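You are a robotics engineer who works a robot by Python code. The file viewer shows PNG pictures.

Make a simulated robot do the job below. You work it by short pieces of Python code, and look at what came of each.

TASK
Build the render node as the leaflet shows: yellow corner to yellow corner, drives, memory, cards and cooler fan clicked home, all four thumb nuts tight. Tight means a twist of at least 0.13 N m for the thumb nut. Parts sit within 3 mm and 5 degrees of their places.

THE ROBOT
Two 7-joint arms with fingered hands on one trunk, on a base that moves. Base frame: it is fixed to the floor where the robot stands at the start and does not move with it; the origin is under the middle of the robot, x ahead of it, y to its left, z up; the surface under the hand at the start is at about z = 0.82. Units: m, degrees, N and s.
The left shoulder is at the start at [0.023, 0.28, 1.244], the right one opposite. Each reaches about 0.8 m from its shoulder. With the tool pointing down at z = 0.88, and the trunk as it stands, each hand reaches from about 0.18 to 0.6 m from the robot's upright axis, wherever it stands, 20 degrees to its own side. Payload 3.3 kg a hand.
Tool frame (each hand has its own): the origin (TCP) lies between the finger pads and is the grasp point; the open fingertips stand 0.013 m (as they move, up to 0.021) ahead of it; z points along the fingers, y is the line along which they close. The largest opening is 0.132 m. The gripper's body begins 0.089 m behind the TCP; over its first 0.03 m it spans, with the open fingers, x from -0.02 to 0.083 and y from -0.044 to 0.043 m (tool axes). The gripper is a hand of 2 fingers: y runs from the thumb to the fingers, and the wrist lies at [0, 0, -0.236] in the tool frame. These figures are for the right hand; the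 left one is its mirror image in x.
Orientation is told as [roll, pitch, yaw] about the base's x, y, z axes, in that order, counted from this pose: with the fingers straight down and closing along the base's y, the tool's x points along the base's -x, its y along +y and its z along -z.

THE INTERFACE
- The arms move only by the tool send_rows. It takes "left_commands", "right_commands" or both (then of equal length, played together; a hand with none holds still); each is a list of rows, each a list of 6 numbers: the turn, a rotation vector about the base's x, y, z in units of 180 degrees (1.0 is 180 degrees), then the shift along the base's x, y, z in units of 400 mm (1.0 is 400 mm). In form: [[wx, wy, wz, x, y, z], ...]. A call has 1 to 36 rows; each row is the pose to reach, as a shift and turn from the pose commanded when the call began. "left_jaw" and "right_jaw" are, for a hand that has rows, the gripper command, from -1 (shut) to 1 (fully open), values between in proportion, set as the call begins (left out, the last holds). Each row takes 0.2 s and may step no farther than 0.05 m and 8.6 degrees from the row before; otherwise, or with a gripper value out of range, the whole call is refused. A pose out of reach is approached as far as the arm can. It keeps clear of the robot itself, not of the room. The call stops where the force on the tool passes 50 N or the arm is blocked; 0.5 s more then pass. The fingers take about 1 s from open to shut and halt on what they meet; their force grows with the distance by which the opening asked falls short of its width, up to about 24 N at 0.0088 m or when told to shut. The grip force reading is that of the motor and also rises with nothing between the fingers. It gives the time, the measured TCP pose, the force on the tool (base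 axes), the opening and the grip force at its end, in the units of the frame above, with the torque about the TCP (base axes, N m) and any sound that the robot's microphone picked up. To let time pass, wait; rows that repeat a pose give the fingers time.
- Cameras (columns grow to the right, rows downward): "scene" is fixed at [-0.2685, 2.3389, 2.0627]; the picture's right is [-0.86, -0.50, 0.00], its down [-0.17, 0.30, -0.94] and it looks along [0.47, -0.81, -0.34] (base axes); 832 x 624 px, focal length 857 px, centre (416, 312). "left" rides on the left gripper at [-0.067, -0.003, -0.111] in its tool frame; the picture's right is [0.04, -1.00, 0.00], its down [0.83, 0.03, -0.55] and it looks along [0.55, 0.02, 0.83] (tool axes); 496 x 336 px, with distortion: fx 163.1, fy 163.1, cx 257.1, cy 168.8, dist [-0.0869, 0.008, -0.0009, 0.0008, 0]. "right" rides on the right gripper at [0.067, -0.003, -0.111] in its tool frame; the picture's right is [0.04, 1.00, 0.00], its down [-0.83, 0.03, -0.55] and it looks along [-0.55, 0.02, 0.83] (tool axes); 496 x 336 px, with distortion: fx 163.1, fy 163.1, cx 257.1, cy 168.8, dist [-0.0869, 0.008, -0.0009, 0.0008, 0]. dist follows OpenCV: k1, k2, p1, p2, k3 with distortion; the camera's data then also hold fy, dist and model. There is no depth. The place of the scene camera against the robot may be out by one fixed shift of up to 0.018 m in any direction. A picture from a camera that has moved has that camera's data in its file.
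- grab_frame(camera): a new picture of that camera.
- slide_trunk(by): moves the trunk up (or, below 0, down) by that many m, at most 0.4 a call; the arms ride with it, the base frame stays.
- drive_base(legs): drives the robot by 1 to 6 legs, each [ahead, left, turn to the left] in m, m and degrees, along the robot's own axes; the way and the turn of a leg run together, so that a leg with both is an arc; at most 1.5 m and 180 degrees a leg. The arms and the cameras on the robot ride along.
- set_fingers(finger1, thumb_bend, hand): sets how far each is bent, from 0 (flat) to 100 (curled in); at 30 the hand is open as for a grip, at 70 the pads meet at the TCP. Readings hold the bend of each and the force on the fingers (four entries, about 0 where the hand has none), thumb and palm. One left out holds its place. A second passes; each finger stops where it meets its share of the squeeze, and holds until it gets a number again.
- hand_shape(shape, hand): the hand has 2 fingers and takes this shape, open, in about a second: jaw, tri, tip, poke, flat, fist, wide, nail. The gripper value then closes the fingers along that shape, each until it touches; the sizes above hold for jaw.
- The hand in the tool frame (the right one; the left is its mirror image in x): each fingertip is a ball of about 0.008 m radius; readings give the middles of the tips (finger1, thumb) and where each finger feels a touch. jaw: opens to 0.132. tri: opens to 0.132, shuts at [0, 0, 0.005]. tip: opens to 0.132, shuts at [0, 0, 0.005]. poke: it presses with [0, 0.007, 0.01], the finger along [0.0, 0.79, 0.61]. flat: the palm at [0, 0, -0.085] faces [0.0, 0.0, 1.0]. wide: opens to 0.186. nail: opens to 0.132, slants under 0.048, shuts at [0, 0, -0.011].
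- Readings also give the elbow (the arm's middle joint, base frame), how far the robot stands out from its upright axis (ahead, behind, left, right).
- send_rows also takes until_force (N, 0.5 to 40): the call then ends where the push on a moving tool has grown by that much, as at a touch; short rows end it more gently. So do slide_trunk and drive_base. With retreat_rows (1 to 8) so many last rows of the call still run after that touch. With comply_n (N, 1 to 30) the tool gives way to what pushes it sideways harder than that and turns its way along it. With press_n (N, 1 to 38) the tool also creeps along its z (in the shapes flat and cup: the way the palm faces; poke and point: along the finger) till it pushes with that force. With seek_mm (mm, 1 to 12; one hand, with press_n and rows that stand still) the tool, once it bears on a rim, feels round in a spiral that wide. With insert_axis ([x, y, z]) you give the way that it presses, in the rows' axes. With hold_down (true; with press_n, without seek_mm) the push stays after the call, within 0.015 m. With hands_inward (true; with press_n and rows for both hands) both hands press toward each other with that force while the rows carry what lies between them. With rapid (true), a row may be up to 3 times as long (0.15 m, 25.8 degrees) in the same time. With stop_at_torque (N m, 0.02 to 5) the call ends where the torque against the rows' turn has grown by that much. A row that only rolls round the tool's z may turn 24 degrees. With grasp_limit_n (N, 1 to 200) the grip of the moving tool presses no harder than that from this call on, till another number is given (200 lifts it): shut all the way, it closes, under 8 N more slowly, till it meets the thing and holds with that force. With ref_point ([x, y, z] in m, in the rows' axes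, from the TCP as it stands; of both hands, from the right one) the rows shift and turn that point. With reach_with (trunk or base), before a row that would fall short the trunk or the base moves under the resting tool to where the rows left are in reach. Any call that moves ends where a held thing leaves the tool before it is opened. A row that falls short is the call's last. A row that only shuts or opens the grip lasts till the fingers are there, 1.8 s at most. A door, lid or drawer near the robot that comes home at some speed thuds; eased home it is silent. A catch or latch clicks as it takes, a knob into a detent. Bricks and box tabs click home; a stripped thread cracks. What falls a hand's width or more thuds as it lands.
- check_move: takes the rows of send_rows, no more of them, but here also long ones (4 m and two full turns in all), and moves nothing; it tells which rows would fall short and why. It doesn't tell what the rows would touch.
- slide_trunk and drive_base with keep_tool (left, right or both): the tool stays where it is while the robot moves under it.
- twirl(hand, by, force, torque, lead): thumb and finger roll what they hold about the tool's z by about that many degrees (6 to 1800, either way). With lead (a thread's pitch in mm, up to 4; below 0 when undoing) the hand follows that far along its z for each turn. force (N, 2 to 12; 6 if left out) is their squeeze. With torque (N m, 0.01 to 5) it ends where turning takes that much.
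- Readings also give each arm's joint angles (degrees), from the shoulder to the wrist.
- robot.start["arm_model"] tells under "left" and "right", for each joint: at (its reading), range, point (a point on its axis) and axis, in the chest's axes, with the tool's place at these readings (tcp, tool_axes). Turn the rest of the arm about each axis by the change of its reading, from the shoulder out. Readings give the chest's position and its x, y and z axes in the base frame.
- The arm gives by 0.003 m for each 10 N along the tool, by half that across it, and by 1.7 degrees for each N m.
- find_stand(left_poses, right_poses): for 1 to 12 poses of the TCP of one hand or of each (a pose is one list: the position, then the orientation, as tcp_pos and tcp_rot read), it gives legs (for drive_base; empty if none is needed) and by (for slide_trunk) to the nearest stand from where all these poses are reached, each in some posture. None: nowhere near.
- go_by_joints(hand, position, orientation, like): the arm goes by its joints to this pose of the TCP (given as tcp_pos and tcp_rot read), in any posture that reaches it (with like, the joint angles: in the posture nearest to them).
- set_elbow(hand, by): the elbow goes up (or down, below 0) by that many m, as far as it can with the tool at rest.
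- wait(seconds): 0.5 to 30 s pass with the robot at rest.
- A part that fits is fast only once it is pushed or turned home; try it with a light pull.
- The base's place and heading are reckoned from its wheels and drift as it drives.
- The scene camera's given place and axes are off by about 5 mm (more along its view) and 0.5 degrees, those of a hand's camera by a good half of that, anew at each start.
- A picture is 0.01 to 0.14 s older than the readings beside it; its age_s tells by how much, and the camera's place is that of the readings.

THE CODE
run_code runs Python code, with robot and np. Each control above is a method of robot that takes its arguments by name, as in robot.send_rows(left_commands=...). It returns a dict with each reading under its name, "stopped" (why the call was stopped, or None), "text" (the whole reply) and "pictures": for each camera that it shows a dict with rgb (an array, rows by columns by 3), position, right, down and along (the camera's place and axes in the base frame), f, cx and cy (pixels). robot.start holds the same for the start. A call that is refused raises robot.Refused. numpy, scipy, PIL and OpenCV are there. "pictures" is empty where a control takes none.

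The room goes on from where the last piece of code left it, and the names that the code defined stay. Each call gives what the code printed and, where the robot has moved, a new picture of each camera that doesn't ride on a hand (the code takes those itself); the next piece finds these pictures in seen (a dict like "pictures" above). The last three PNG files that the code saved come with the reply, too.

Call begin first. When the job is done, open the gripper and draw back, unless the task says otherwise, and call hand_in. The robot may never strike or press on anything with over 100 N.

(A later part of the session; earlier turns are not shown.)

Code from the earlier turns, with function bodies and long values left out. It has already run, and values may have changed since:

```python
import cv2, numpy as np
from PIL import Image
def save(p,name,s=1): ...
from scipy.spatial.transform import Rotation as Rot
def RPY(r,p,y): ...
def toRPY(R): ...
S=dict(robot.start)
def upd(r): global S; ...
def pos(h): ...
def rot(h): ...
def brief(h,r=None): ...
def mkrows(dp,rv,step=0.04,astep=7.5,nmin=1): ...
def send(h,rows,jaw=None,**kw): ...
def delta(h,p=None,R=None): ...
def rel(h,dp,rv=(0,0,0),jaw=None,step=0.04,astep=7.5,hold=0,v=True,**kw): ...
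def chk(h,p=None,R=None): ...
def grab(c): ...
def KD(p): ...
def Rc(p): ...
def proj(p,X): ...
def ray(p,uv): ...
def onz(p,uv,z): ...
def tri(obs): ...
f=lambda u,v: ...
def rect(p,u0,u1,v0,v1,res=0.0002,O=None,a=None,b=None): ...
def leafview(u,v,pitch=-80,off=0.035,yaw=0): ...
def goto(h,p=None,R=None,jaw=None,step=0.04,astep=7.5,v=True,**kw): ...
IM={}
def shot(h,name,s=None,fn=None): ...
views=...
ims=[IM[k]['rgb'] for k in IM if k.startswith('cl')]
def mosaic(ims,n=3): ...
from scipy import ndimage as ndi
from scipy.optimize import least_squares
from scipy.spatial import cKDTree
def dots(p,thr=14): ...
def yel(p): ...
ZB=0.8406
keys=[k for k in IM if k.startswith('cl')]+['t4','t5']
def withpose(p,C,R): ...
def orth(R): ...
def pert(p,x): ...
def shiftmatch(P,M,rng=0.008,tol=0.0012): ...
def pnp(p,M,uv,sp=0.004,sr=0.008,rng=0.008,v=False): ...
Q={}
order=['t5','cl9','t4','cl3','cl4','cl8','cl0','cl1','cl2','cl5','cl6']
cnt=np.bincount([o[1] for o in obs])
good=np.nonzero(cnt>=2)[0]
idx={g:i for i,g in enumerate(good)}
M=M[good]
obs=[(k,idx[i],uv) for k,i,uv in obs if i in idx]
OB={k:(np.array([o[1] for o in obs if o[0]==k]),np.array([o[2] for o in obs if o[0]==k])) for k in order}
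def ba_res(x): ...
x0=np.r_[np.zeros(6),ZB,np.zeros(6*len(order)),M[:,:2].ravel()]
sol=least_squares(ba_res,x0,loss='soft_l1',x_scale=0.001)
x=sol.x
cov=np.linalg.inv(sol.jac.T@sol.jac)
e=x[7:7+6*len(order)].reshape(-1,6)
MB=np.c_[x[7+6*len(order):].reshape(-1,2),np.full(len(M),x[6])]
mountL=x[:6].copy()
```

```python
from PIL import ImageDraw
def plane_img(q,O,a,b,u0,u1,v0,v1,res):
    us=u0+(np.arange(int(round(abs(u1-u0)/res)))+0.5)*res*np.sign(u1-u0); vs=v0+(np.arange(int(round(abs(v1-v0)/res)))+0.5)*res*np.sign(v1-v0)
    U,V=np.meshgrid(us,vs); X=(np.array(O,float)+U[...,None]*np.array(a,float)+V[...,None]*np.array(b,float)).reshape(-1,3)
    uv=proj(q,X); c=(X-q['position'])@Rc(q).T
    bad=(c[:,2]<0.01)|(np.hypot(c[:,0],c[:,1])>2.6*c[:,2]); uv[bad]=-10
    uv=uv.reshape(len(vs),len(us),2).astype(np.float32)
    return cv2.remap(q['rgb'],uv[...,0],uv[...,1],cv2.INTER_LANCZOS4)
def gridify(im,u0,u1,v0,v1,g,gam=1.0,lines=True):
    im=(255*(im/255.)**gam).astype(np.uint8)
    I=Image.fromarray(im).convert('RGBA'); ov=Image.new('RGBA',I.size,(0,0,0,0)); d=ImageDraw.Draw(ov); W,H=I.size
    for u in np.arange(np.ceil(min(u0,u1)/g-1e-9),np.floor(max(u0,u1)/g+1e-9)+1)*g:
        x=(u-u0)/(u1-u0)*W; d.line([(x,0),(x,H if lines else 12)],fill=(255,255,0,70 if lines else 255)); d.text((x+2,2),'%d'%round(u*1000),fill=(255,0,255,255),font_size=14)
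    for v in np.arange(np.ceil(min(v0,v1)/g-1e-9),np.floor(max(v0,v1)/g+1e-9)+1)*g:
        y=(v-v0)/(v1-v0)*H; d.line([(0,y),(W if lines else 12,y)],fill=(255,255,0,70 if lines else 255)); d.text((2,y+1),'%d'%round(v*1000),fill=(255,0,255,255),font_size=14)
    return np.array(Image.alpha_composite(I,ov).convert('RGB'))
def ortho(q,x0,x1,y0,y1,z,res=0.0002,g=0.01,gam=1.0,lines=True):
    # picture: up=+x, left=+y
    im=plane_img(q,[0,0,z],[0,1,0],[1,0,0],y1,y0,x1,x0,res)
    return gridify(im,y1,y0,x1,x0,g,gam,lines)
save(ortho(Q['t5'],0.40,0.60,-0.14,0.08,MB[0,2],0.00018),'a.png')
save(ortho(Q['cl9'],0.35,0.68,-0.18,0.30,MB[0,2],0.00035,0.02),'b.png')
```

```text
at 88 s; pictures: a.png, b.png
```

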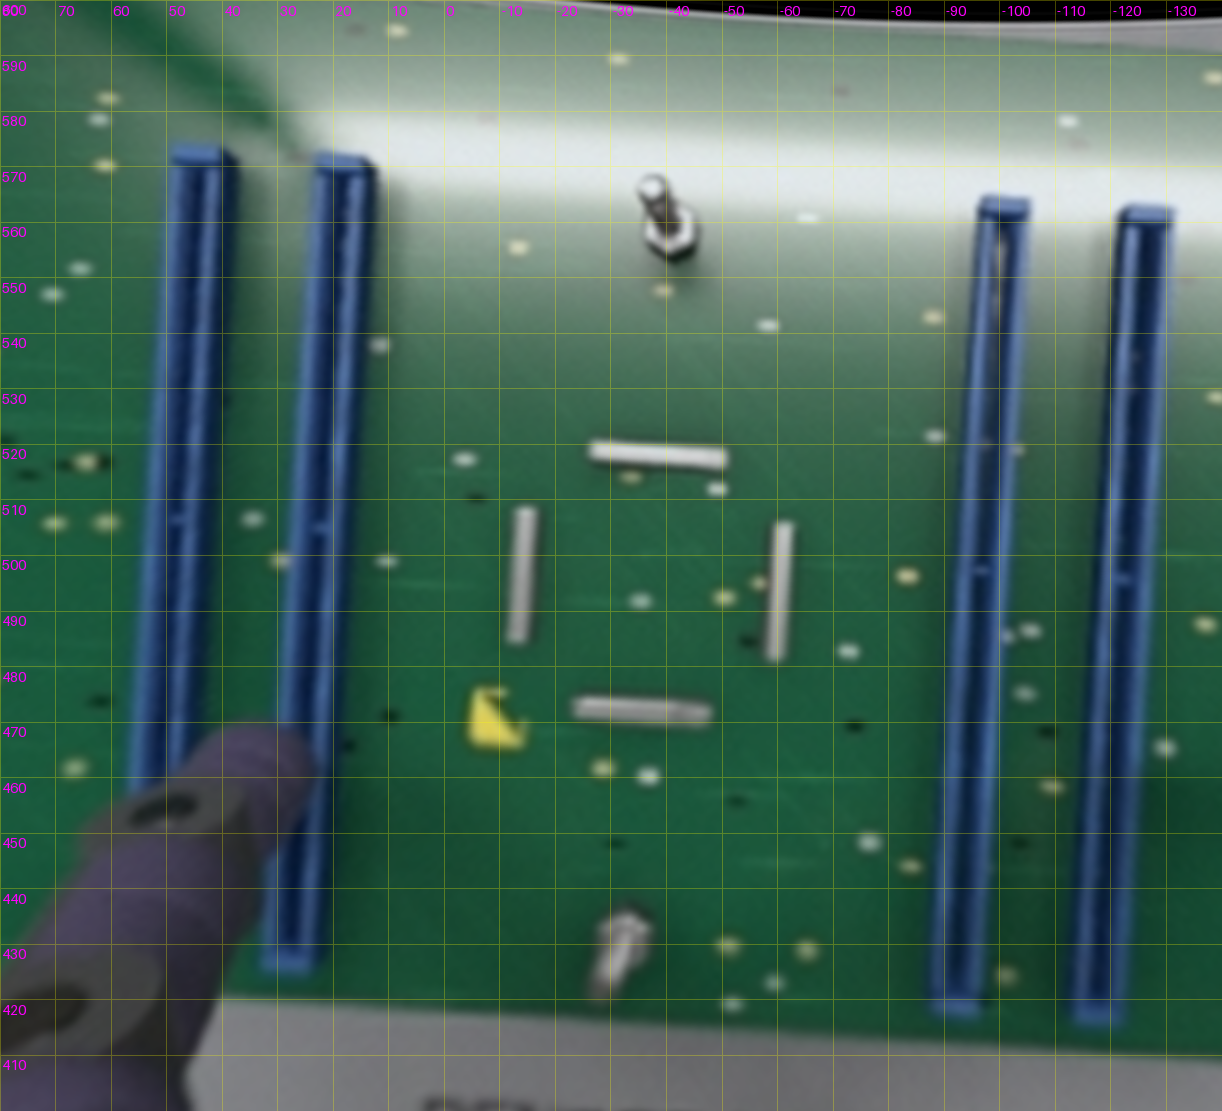

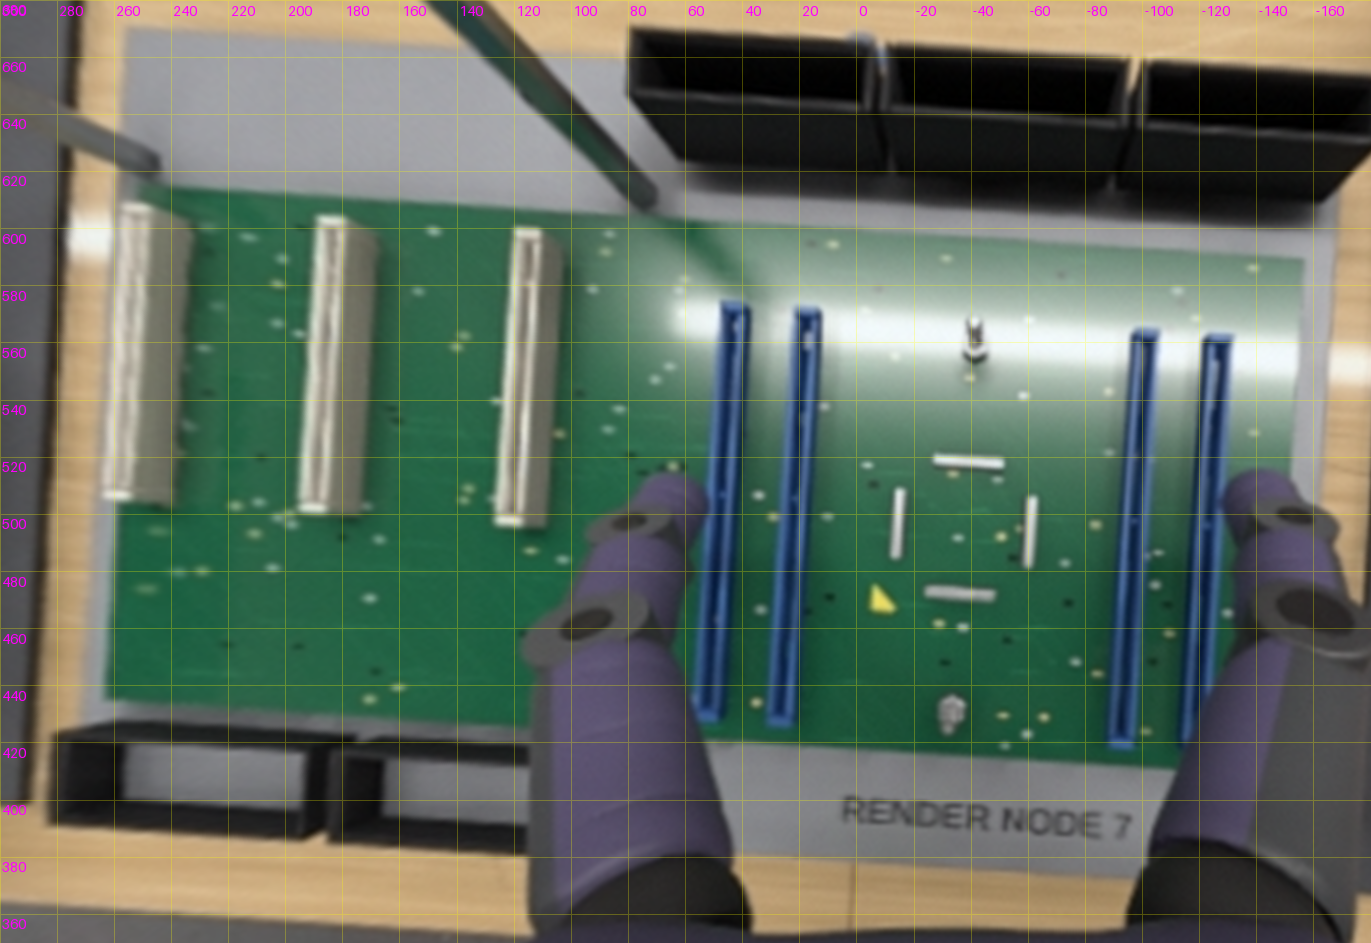

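```python
def Rz(d): return Rot.from_euler('z',d,degrees=True).as_matrix()
T=dict(o=np.array([0.4950,-0.0368,MB[0,2]]),th=-3.55)
def toB(p): return (np.array(p,float)-T['o'])@Rz(T['th'])
def toW(p): return np.array(p,float)@Rz(T['th']).T+T['o']
def camB(q): return withpose(q,toB(q['position']),Rc(q)@Rz(T['th']))
MBB=toB(MB); MBB[:,2]=0
QB={k:camB(Q[k]) for k in Q}
def sweep(ks,x0,x1,y0,y1,zs,res=0.0004,V=None):
    V=V or QB; out=[]
    for z in zs:
        st=[]
        for k in ks:
            a=plane_img(V[k],[0,0,z],[0,1,0],[1,0,0],y1,y0,x1,x0,res).astype(float).mean(2)
            a=a-ndi.gaussian_filter(a,0.003/res); st.append((a-a.mean()).ravel()/(a.std()+1e-6))
        st=np.array(st); C=st@st.T/st.shape[1]; out.append((C.sum()-np.trace(C))/(len(ks)*(len(ks)-1)))
    out=np.array(out); i=out.argmax(); return zs[i],out[i]
def fuse(ks,x0,x1,y0,y1,z,res=0.0002,g=0.01,gam=1.0,V=None,lines=True,med=False):
    V=V or QB
    st=np.array([plane_img(V[k],[0,0,z],[0,1,0],[1,0,0],y1,y0,x1,x0,res) for k in ks]).astype(float)
    im=(np.median(st,0) if med else st.mean(0)).astype(np.uint8)
    return gridify(im,y1,y0,x1,x0,g,gam,lines)
zs=np.arange(0,0.04,0.0005)
print('slot R',sweep(['t5','t4','cl0','cl1','cl2','cl8'],-0.06,0.04,-0.095,-0.05,zs))
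print('socket',sweep(['t5','t4','cl0','cl1','cl2','cl9','cl3','cl4'],-0.03,0.03,-0.03,0.03,zs))
print('pci',sweep(['t5','cl9','cl8','cl4'],-0.015,0.02,0.14,0.17,zs))
print('bay',sweep(['t4','cl9','cl0','cl1'],0.105,0.15,-0.12,-0.03,np.arange(0,0.06,0.0005)))
save(fuse(['t5','t4','cl0','cl1','cl2','cl9','cl3','cl4'],-0.035,0.035,-0.035,0.035,0.003,0.0001,0.005),'a.png')
save(fuse(['t5','t4','cl0','cl1','cl2','cl9','cl8'],-0.08,0.08,-0.1,0.1,0.007,0.00015,0.01,med=True),'b.png')
```

```text
slot R (np.float64(0.0055), np.float64(0.8319939723368142))
socket (np.float64(0.0025), np.float64(0.9130778426909271))
pci (np.float64(0.01), np.float64(0.8915272069302592))
bay (np.float64(0.02), np.float64(0.5961713239152313))
at 88 s; pictures: a.png, b.png
```

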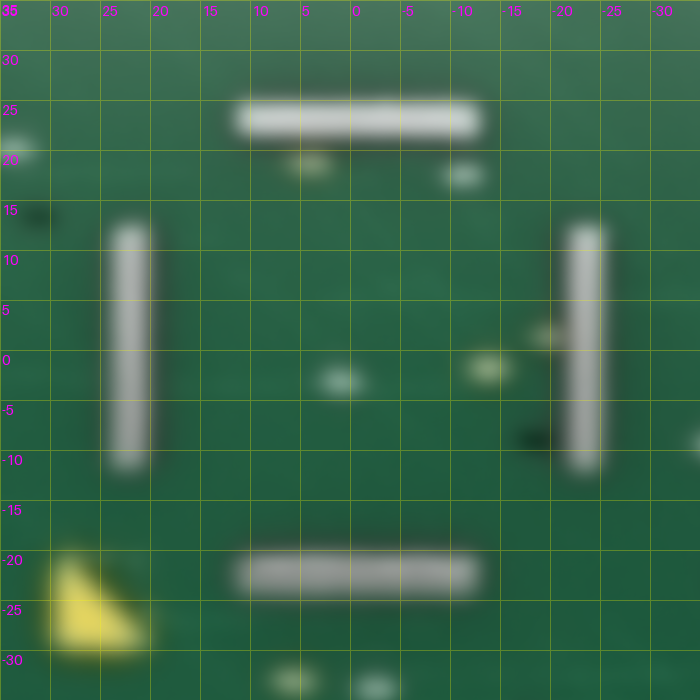

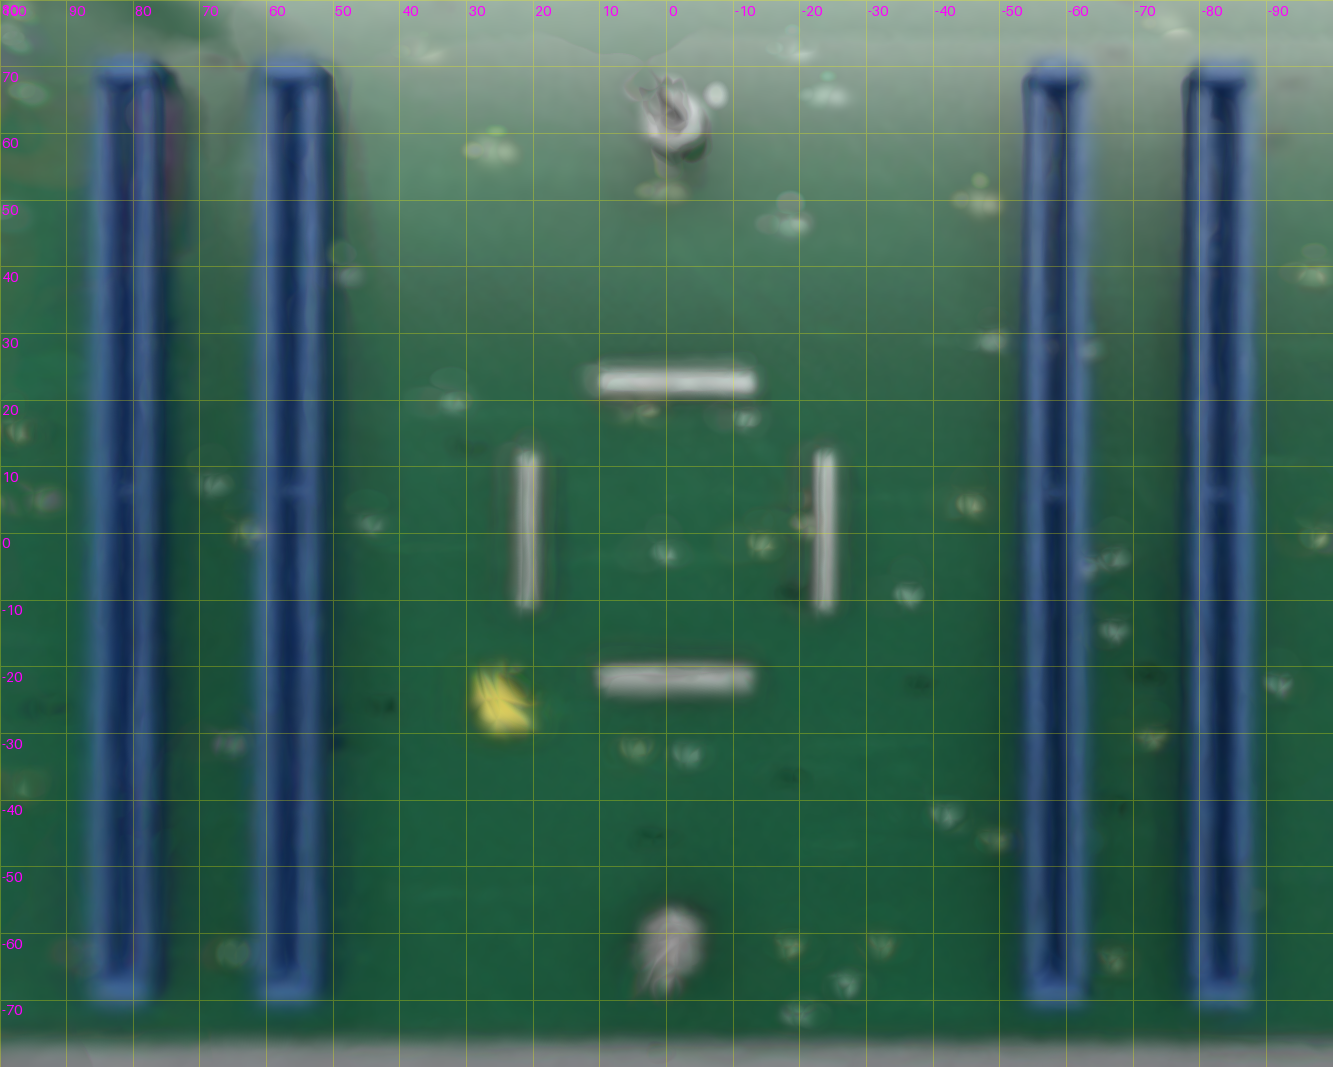

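```python
def edge_y(k,z=0):
    a=plane_img(QB[k],[0,0,z],[0,1,0],[1,0,0],0.29,-0.11,-0.068,-0.084,0.0002).astype(float)
    g=(a[...,1]-a[...,0]); out=[]
    for c in range(0,g.shape[1],50):
        s=g[:,c:c+50].mean(1)
        if s[:10].mean()<25 or abs(s[-10:].mean())>8: continue
        l=a[:,c:c+50,0].mean(1); m=(l[:10].mean()+l[-20:-10].mean())/2
        j=np.argmax(l>m); out.append((0.29-(c+25)*0.0002,-0.068-j*0.0002))
    return np.array(out)
for k in ['t5','cl9','cl8','cl4','cl6']:
    e_=edge_y(k); c=np.polyfit(e_[:,0],e_[:,1],1); print(k,len(e_),np.degrees(c[0]),c[1])
mount={'left':mountL,'right':np.zeros(6)}
def loc(h,name=None,v=True,rng=0.008):
    p=shot(h,name or '_'); q0=camB(pert(p,mount[h])); uv=dots(p,14 if h=='left' else 8)
    q=q0; n=0
    if len(uv)>=6:
        try:
            q1,i,ok=pnp(q0,MBB,uv,sp=0.001 if rng<0.009 else 0.005,sr=0.002 if rng<0.009 else 0.01,rng=rng,v=v); n=ok.sum()
            if n>=6: q=q1
        except Exception as ex: print('pnp failed',ex)
    q['n']=n; q['q0']=withpose({},q0['position'],Rc(q0))
    if name: QB[name]=q
    return q
goto('left',[0.56,-0.05,0.93],[0,-15,0],v=False)
goto('left',[0.58,-0.04,0.90],[0,-10,0]); loc('left','b1')
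goto('left',[0.58,-0.11,0.91],[0,-15,0]); loc('left','b2')
goto('left',[0.56,-0.19,0.95],[-25,-15,0]); loc('left','b3')
save(QB['b1'],'a.png',3);save(QB['b3'],'b.png',3)
```

```text
t5 35 0.37190782953826845 -0.07890852677745495
cl9 31 0.3043059787361959 -0.07927128264824695
cl8 39 0.2570035205398713 -0.07870180603152843
cl4 39 0.16941329185704637 -0.07902716244002739
cl6 33 0.16269068004374962 -0.07872489512077809
left t 90.1 pos [ 0.5809 -0.0398  0.9025] rot [-0.1, -10.1, 0.2] F [-0.2, 0.5, -0.8] M [0.01, 0.03, -0.01] gap 0.132 gf 0.0 stop None 
pnp n 28 / 35 rms 0.115 dC mm [-0.29  0.51 -0.99] drot [ 0.02  0.02 -0.04]
left t 91.7 pos [ 0.5795 -0.1073  0.9078] rot [0.4, -15.4, -0.1] F [-0.3, -0.1, 0.2] M [-0.03, 0.02, -0.02] gap 0.132 gf 0.2 stop None 
pnp n 29 / 33 rms 0.112 dC mm [-2.02  0.01 -0.09] drot [ 0.01 -0.08 -0.04]
left t 93.6 pos [ 0.5632 -0.1915  0.9495] rot [-25.1, -14.9, -0.1] F [0.1, -0.1, 0.0] M [0.0, -0.01, -0.01] gap 0.132 gf 0.1 stop None 
pnp n 18 / 25 rms 0.09 dC mm [-1.43 -1.65  1.13] drot [0.03 0.02 0.04]
at 94 s; pictures: scene, a.png, b.png
```

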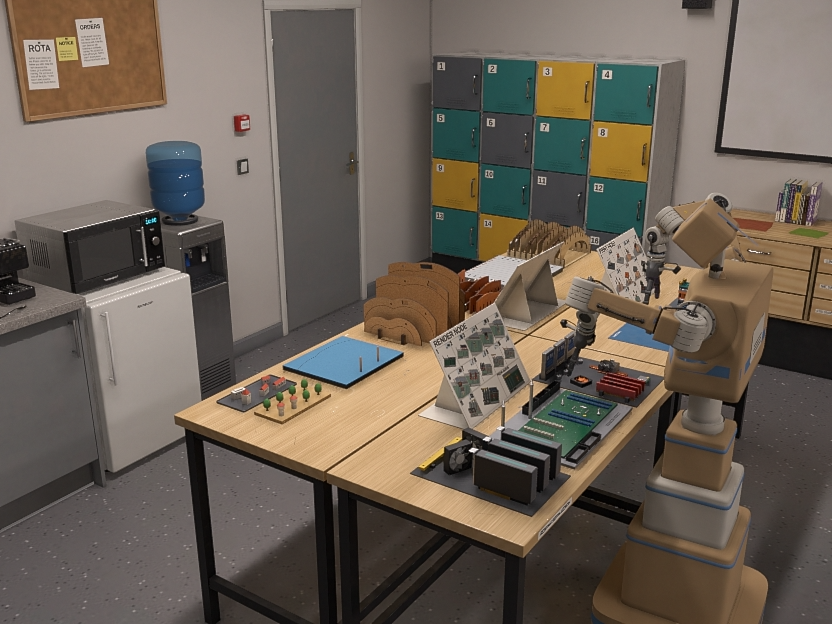

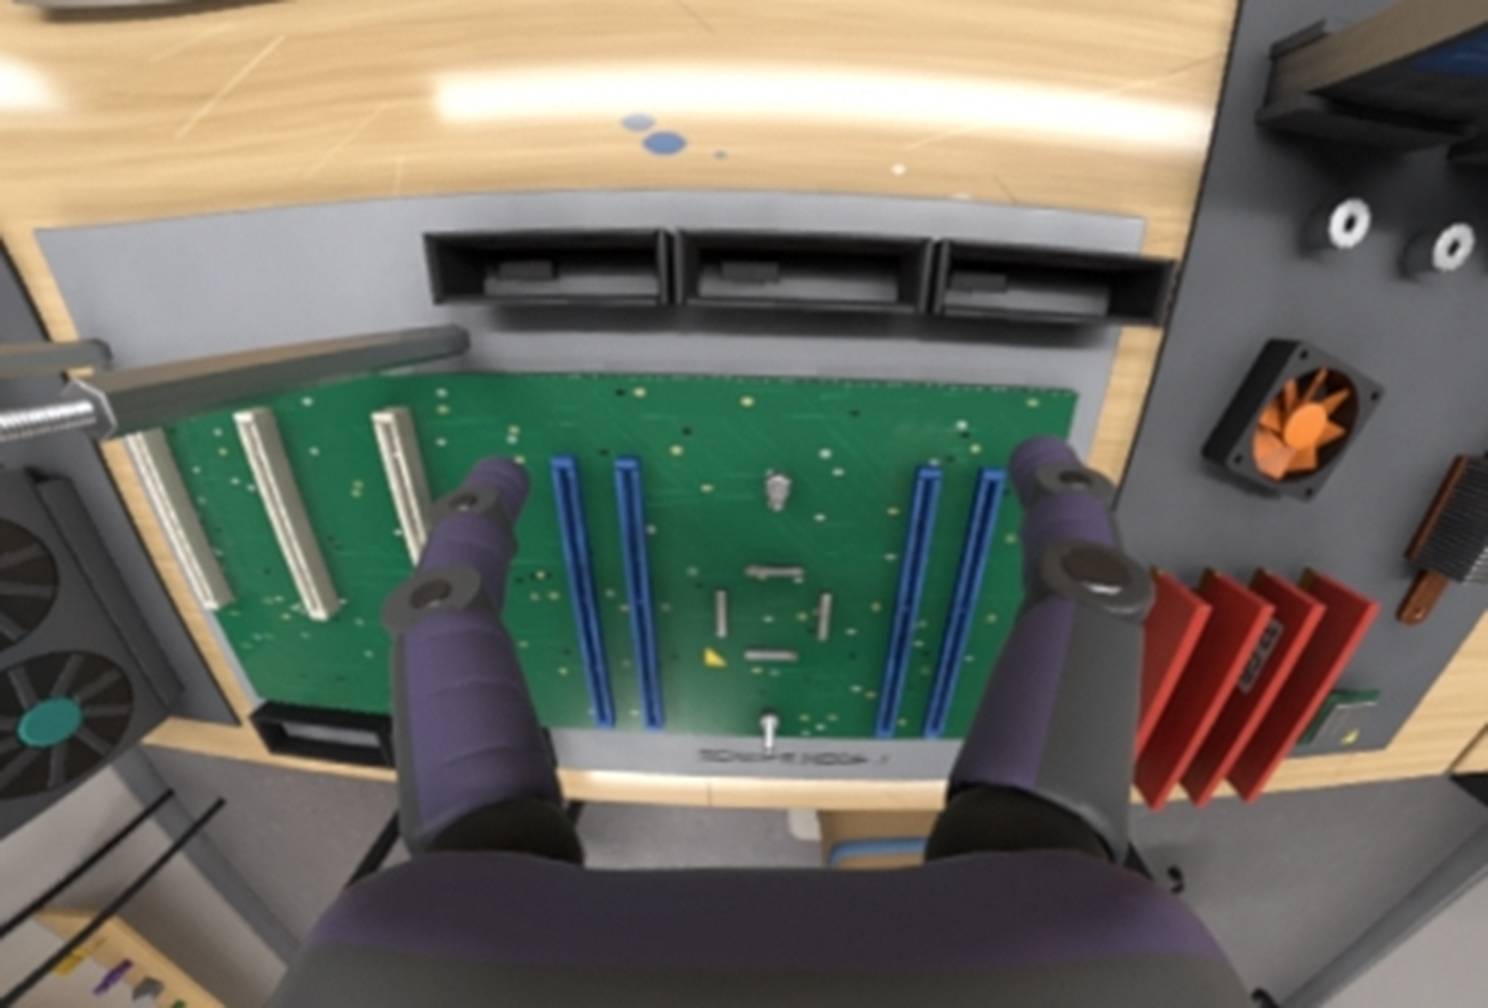

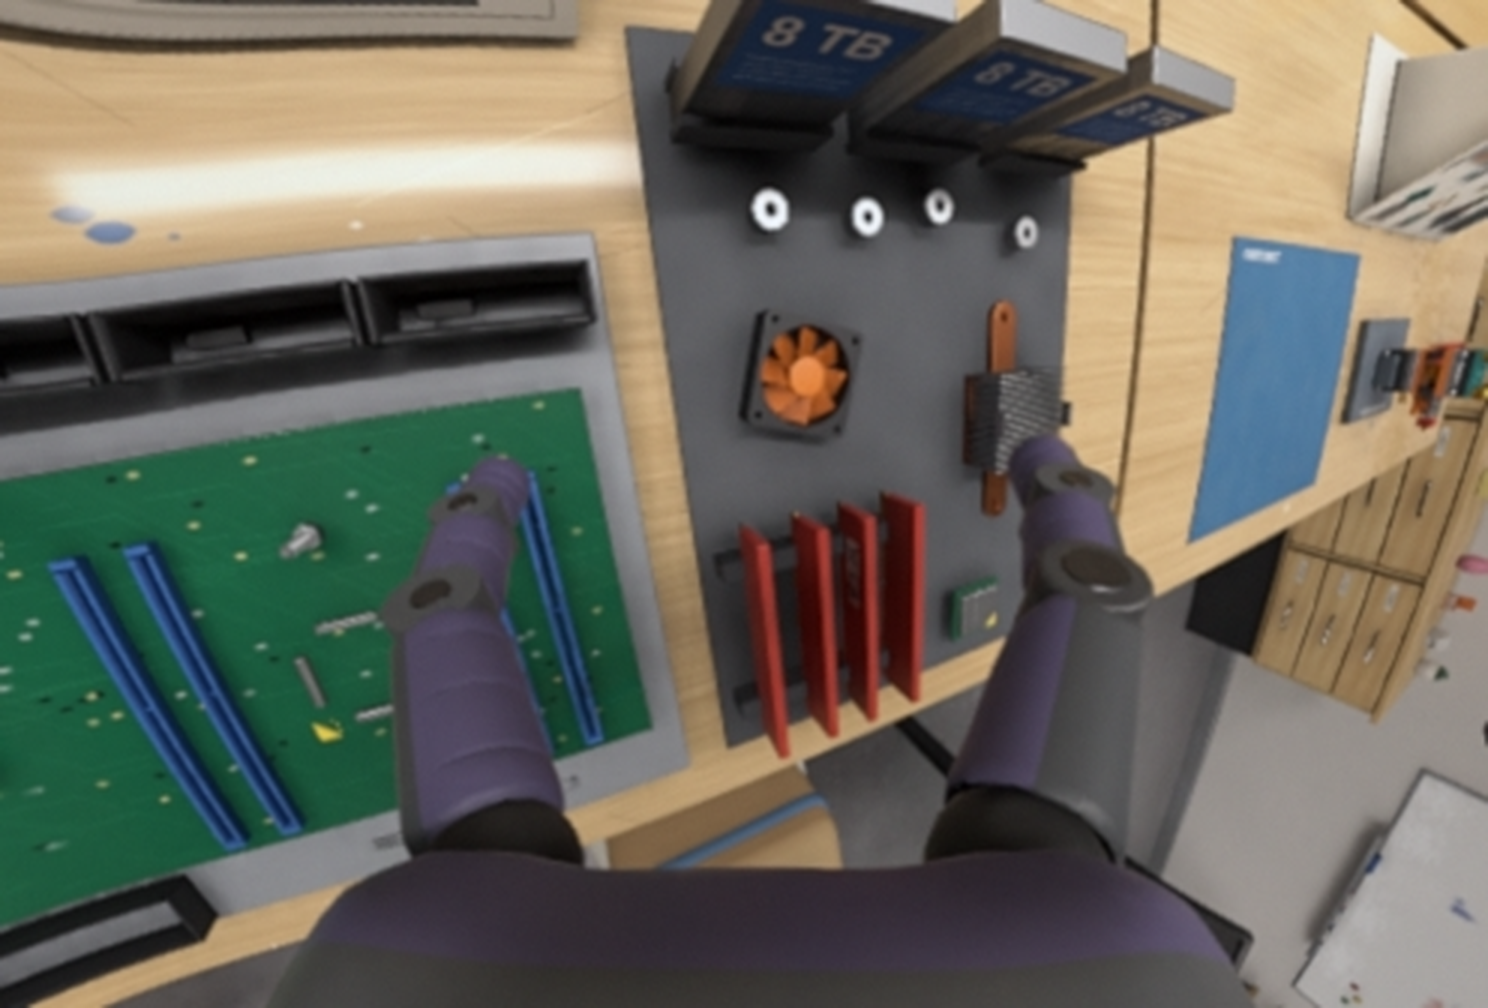

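```python
def reframe(do,dth):
    global MBB
    old=dict(o=T['o'].copy(),th=T['th'])
    W={k:withpose(q,toW(q['position']),Rc(q)@Rz(T['th']).T) for k,q in QB.items()}; MW=toW(MBB)
    T['o']=toW(do); T['th']+=dth
    for k in W: QB[k]=camB(W[k])
    MBB=toB(MW); MBB[:,2]=0
reframe([0.0004,-0.00075,0],-0.17); print(T)
def ok(h,p_,r_):
    dp,rv=delta(h,p_,r_)
    c=robot.check_move(**{h+'_commands':[[float(x) for x in r] for r in mkrows(dp,rv,0.1,20)]})
    if 'every row' not in c['text']: print(p_,r_,c['text'][:300]); return False
    return True
for i,(p_,r_) in enumerate([([0.56,-0.19,1.0],[-25,-15,0]),([0.64,-0.19,1.02],[-30,-15,0]),([0.54,-0.26,0.98],[-40,-15,0]),([0.46,-0.25,0.97],[-35,-15,0]),([0.42,-0.2,0.96],[-25,-25,0]),([0.47,-0.14,0.94],[-10,-15,0])]):
    if ok('left',p_,r_):
        goto('left',p_,r_); loc('left','m%d'%i)
save(mosaic([QB[k]['rgb'] for k in QB if k[0]=='m'],2),'a.png',1.5)
```

```text
{'o': array([ 0.4954, -0.0376,  0.8409]), 'th': -3.7199999999999998}
left t 94.5 pos [ 0.5568 -0.189   1.0008] rot [-25.1, -14.9, -0.1] F [0.0, -1.3, 0.8] M [0.01, -0.02, 0.04] gap 0.132 gf 0.1 stop None 
pnp n 18 / 24 rms 0.125 dC mm [-0.63 -0.31  1.03] drot [-0.06 -0.09  0.04]
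left t 95.5 pos [ 0.6424 -0.1921  1.0212] rot [-29.8, -15.0, -0.1] F [0.3, 0.9, 1.2] M [0.04, 0.01, -0.03] gap 0.132 gf 0.1 stop None 
pnp n 13 / 19 rms 0.1 dC mm [-1.29 -0.98  0.72] drot [ 0.   -0.    0.03]
left t 96.8 pos [ 0.54   -0.2559  0.9799] rot [-40.0, -15.0, 0.2] F [0.4, 0.1, 0.7] M [0.02, 0.02, -0.01] gap 0.132 gf 0.0 stop None 
pnp n 16 / 20 rms 0.132 dC mm [-0.19 -0.62 -0.31] drot [-0.    0.01  0.1 ]
left t 97.8 pos [ 0.459  -0.2516  0.9677] rot [-35.3, -15.1, 0.1] F [-0.8, 0.4, -0.8] M [0.01, -0.04, 0.0] gap 0.132 gf 0.1 stop None 
pnp n 15 / 15 rms 0.092 dC mm [-0.24 -0.7   0.11] drot [-0.04 -0.04  0.07]
left t 98.6 pos [ 0.4216 -0.2     0.9569] rot [-25.1, -24.6, 0.1] F [-0.1, 1.2, -0.5] M [0.0, 0.01, 0.01] gap 0.132 gf 0.0 stop None 
pnp n 13 / 14 rms 0.088 dC mm [-0.89 -0.34  1.22] drot [-0.04 -0.06  0.11]
left t 99.6 pos [ 0.4702 -0.138   0.9434] rot [-10.2, -15.1, -0.1] F [1.1, -0.1, -0.1] M [0.02, 0.01, 0.01] gap 0.132 gf 0.1 stop None 
pnp n 30 / 30 rms 0.072 dC mm [-0.61  0.11 -0.8 ] drot [ 0.04 -0.    0.03]
at 100 s; pictures: scene, a.png
```

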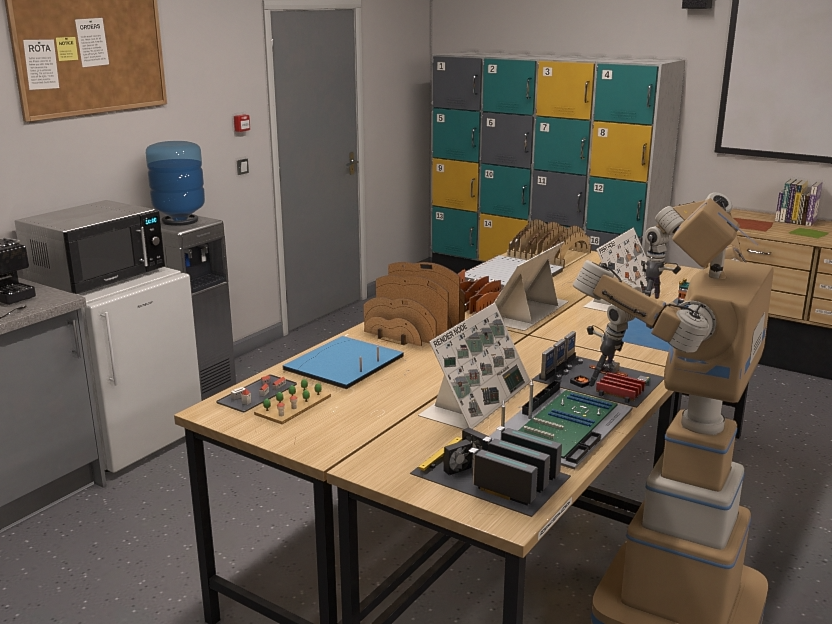

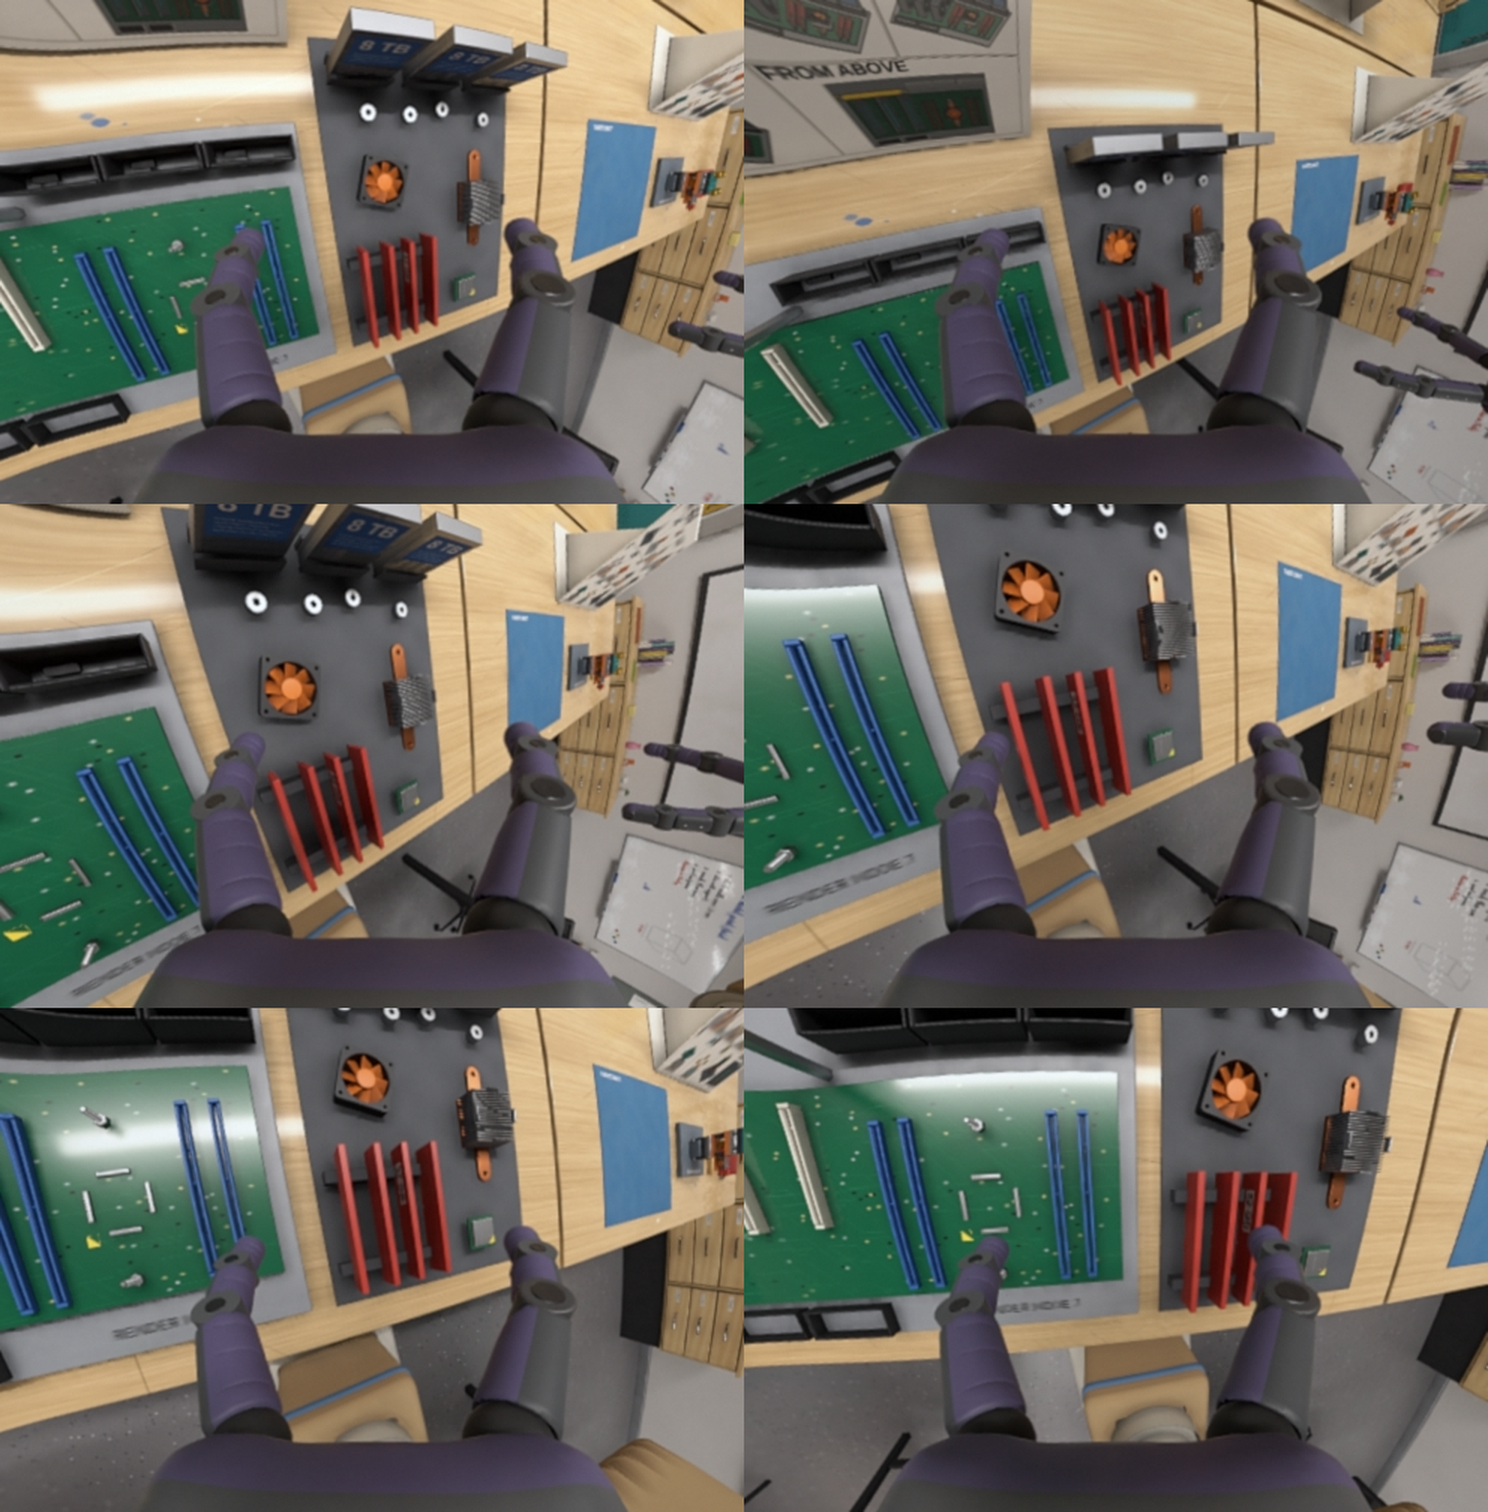

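```python
print('drive top',sweep(['m0','m1'],0.17,0.23,-0.33,-0.16,np.arange(0.06,0.12,0.001)))
print('nuts',sweep(['m0','m1','m2','b3'],0.12,0.175,-0.36,-0.19,np.arange(-0.02,0.02,0.0005)))
print('fan',sweep(['m0','m1','m2','b3','m3','m4','m5'],0.04,0.12,-0.25,-0.17,np.arange(-0.02,0.03,0.0005)))
print('cpu',sweep(['m0','m2','b3','m3','m4'],-0.1,-0.04,-0.38,-0.32,np.arange(-0.02,0.03,0.0005)))
def crop(q,c,w,s,gam=1.0,h=None):
    h=h or w
    x0=int(round(c[0]-w/2)); y0=int(round(c[1]-h/2))
    Mx=np.array([[1/s,0,x0-0.5+0.5/s],[0,1/s,y0-0.5+0.5/s]])
    im=cv2.warpAffine(q['rgb'],Mx,(int(w*s),int(h*s)),flags=cv2.INTER_LANCZOS4|cv2.WARP_INVERSE_MAP)
    im=(255*(im/255.)**gam).astype(np.uint8)
    I=Image.fromarray(im); d=ImageDraw.Draw(I)
    for u in range(x0,x0+w):
        if u%10==0: x=(u-x0+0.5)*s; d.line([(x,0),(x,8)],fill=(255,255,0)); d.text((x+2,2),str(u),fill=(255,255,0))
    for v in range(y0,y0+h):
        if v%10==0: y=(v-y0+0.5)*s; d.line([(0,y),(8,y)],fill=(255,255,0)); d.text((10,y-5),str(v),fill=(255,255,0))
    return np.array(I)
a=[ortho(QB[k],0.165,0.235,-0.42,-0.15,0.09,0.0002) for k in ['m0','m1','b3']]
save(np.vstack(a),'a.png')
a=[ortho(QB[k],0.10,0.16,-0.135,0.125,0.02,0.0002,gam=0.5) for k in ['b1','b2','t4','cl9']]
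save(np.vstack(a),'b.png')
```

```text
drive top (np.float64(0.08200000000000002), np.float64(0.45548371826692335))
nuts (np.float64(-0.0034999999999999858), np.float64(0.933362524979762))
fan (np.float64(-0.0034999999999999858), np.float64(0.7108691554616327))
cpu (np.float64(1.734723475976807e-17), np.float64(0.8161032631553743))
at 100 s; pictures: a.png, b.png
```

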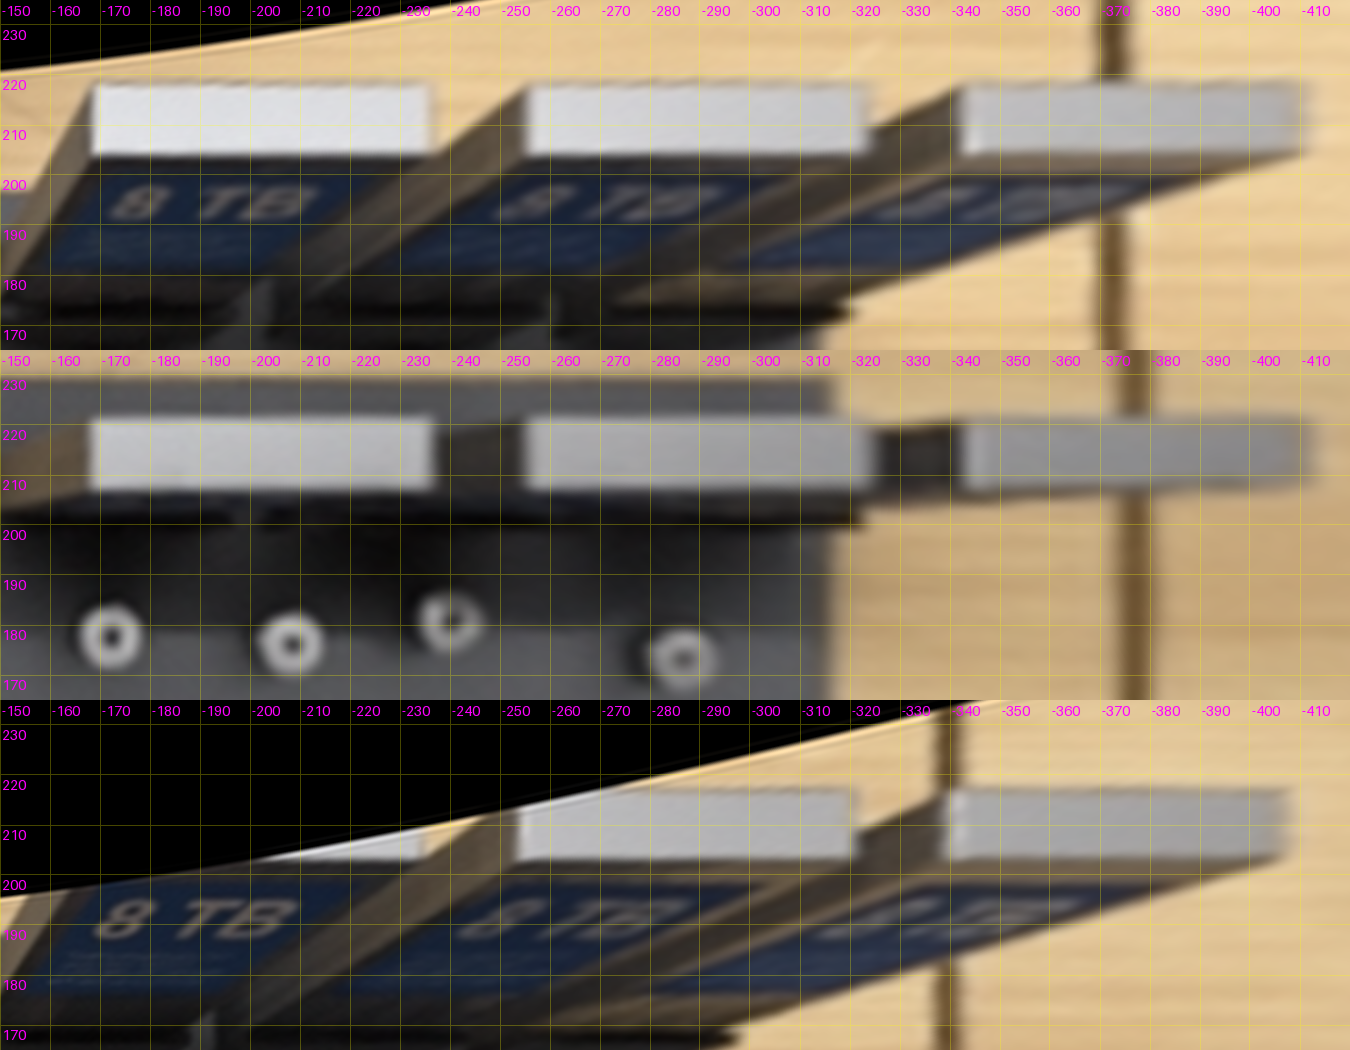

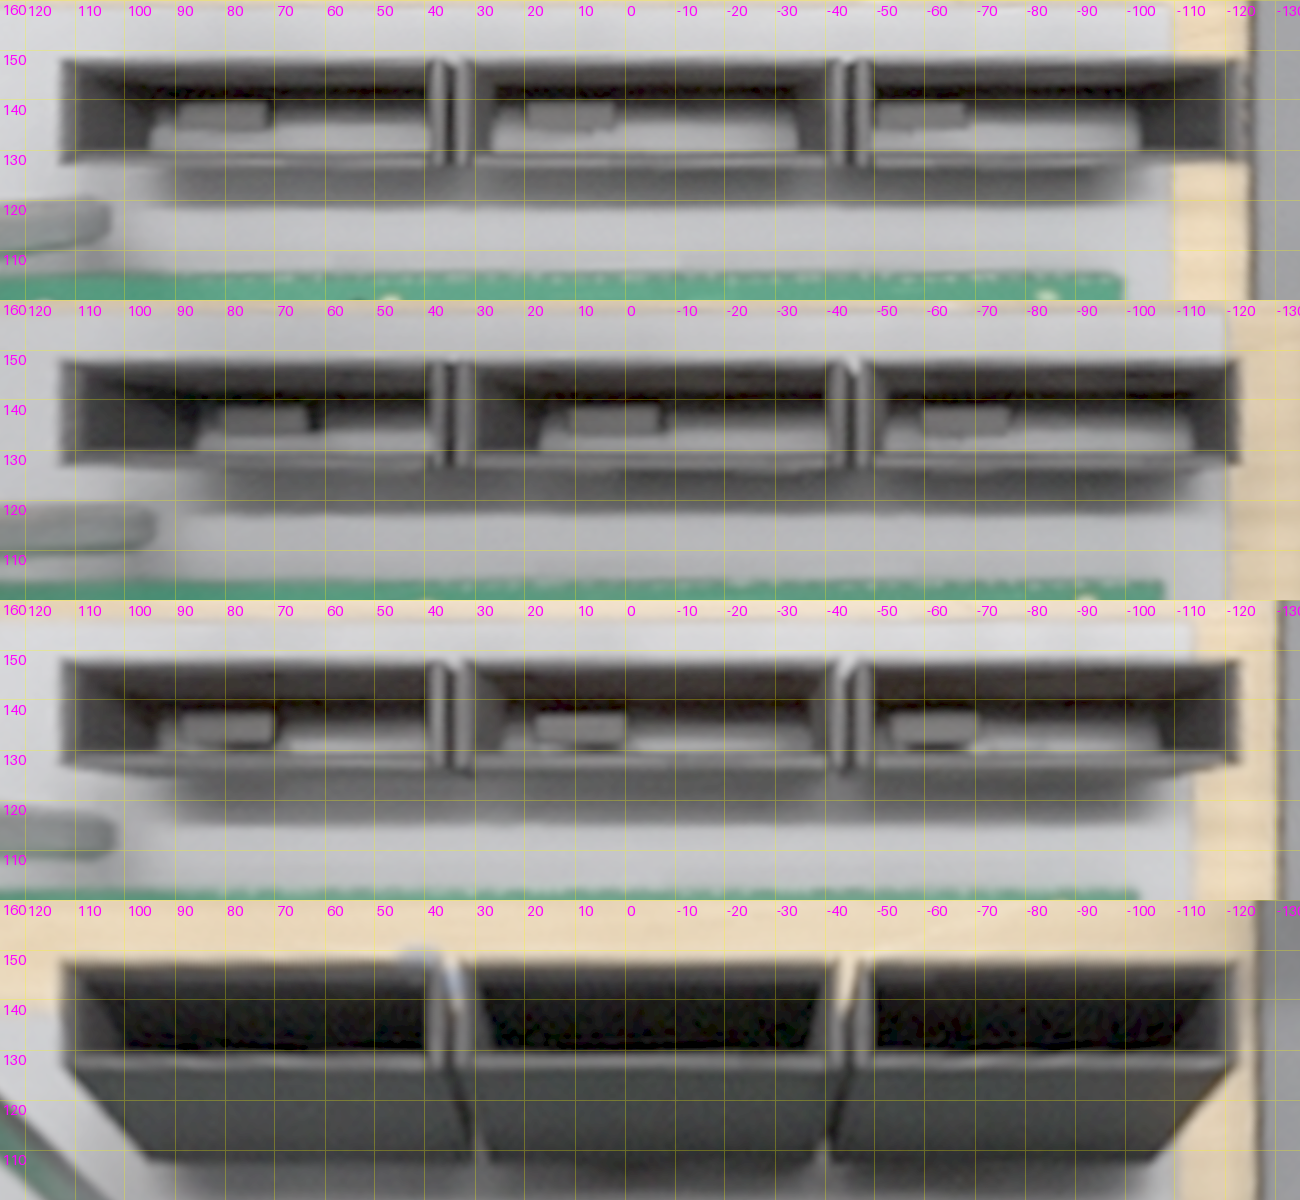

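```python
def trio(items,z):
    X,e=tri([(QB[k],proj(QB[k],[x/1000,y/1000,z])[0]) for k,x,y in items]); print(np.round(X*1000,1),np.round(np.abs(e).max(),2)); return X
trio([('m0',211,-202.3),('m1',214.3,-202.4)],0.09)
trio([('m0',211.2,-289.6),('m1',214.3,-290.3),('b3',210,-287.7)],0.09)
trio([('m0',211.3,-377.3),('m1',214.4,-378.2),('b3',210.1,-373.8)],0.09)
save(fuse(['m0','m1','m2','b3'],0.12,0.18,-0.38,-0.17,-0.0035,0.00015,0.005),'a.png')
save(fuse(['m0','m1','m2','m3','b3'],-0.11,0.13,-0.40,-0.15,-0.001,0.0002,0.01,med=True),'b.png')
def P(x,y,z,yaw): return [float(a) for a in toW([x,y,z])]+[0,0,yaw+T['th']]
for yw in (90,-90):
    poses=[P(0.217,-0.38,0.07,yw),P(0.217,-0.38,0.13,yw),P(0.217,-0.2,0.07,yw),P(0.1376,0.0745,0.07,yw),P(0.1376,0.0745,0.15,yw),P(0.1376,-0.0845,0.07,yw)]
    print(yw,robot.find_stand(right_poses=poses)['text'])
print(S['robot x, y, heading'],S['trunk travel left (down, up)'])
```

```text
[ 215.1 -206.2   82.8] 0.08
[ 215.1 -296.7   83.3] 0.19
[ 215.2 -387.6   83.1] 0.1
90 legs: [[0.075, 0.15, 0.0], [0.0, 0.0, 15.0]]
by: -0.1
-90 legs: [[0.0, 0.0, 60.0]]
by: 0.1
[0.1403, -0.1686, 0.1] [-0.51, 0.251]
at 100 s; pictures: scene, a.png, b.png
```

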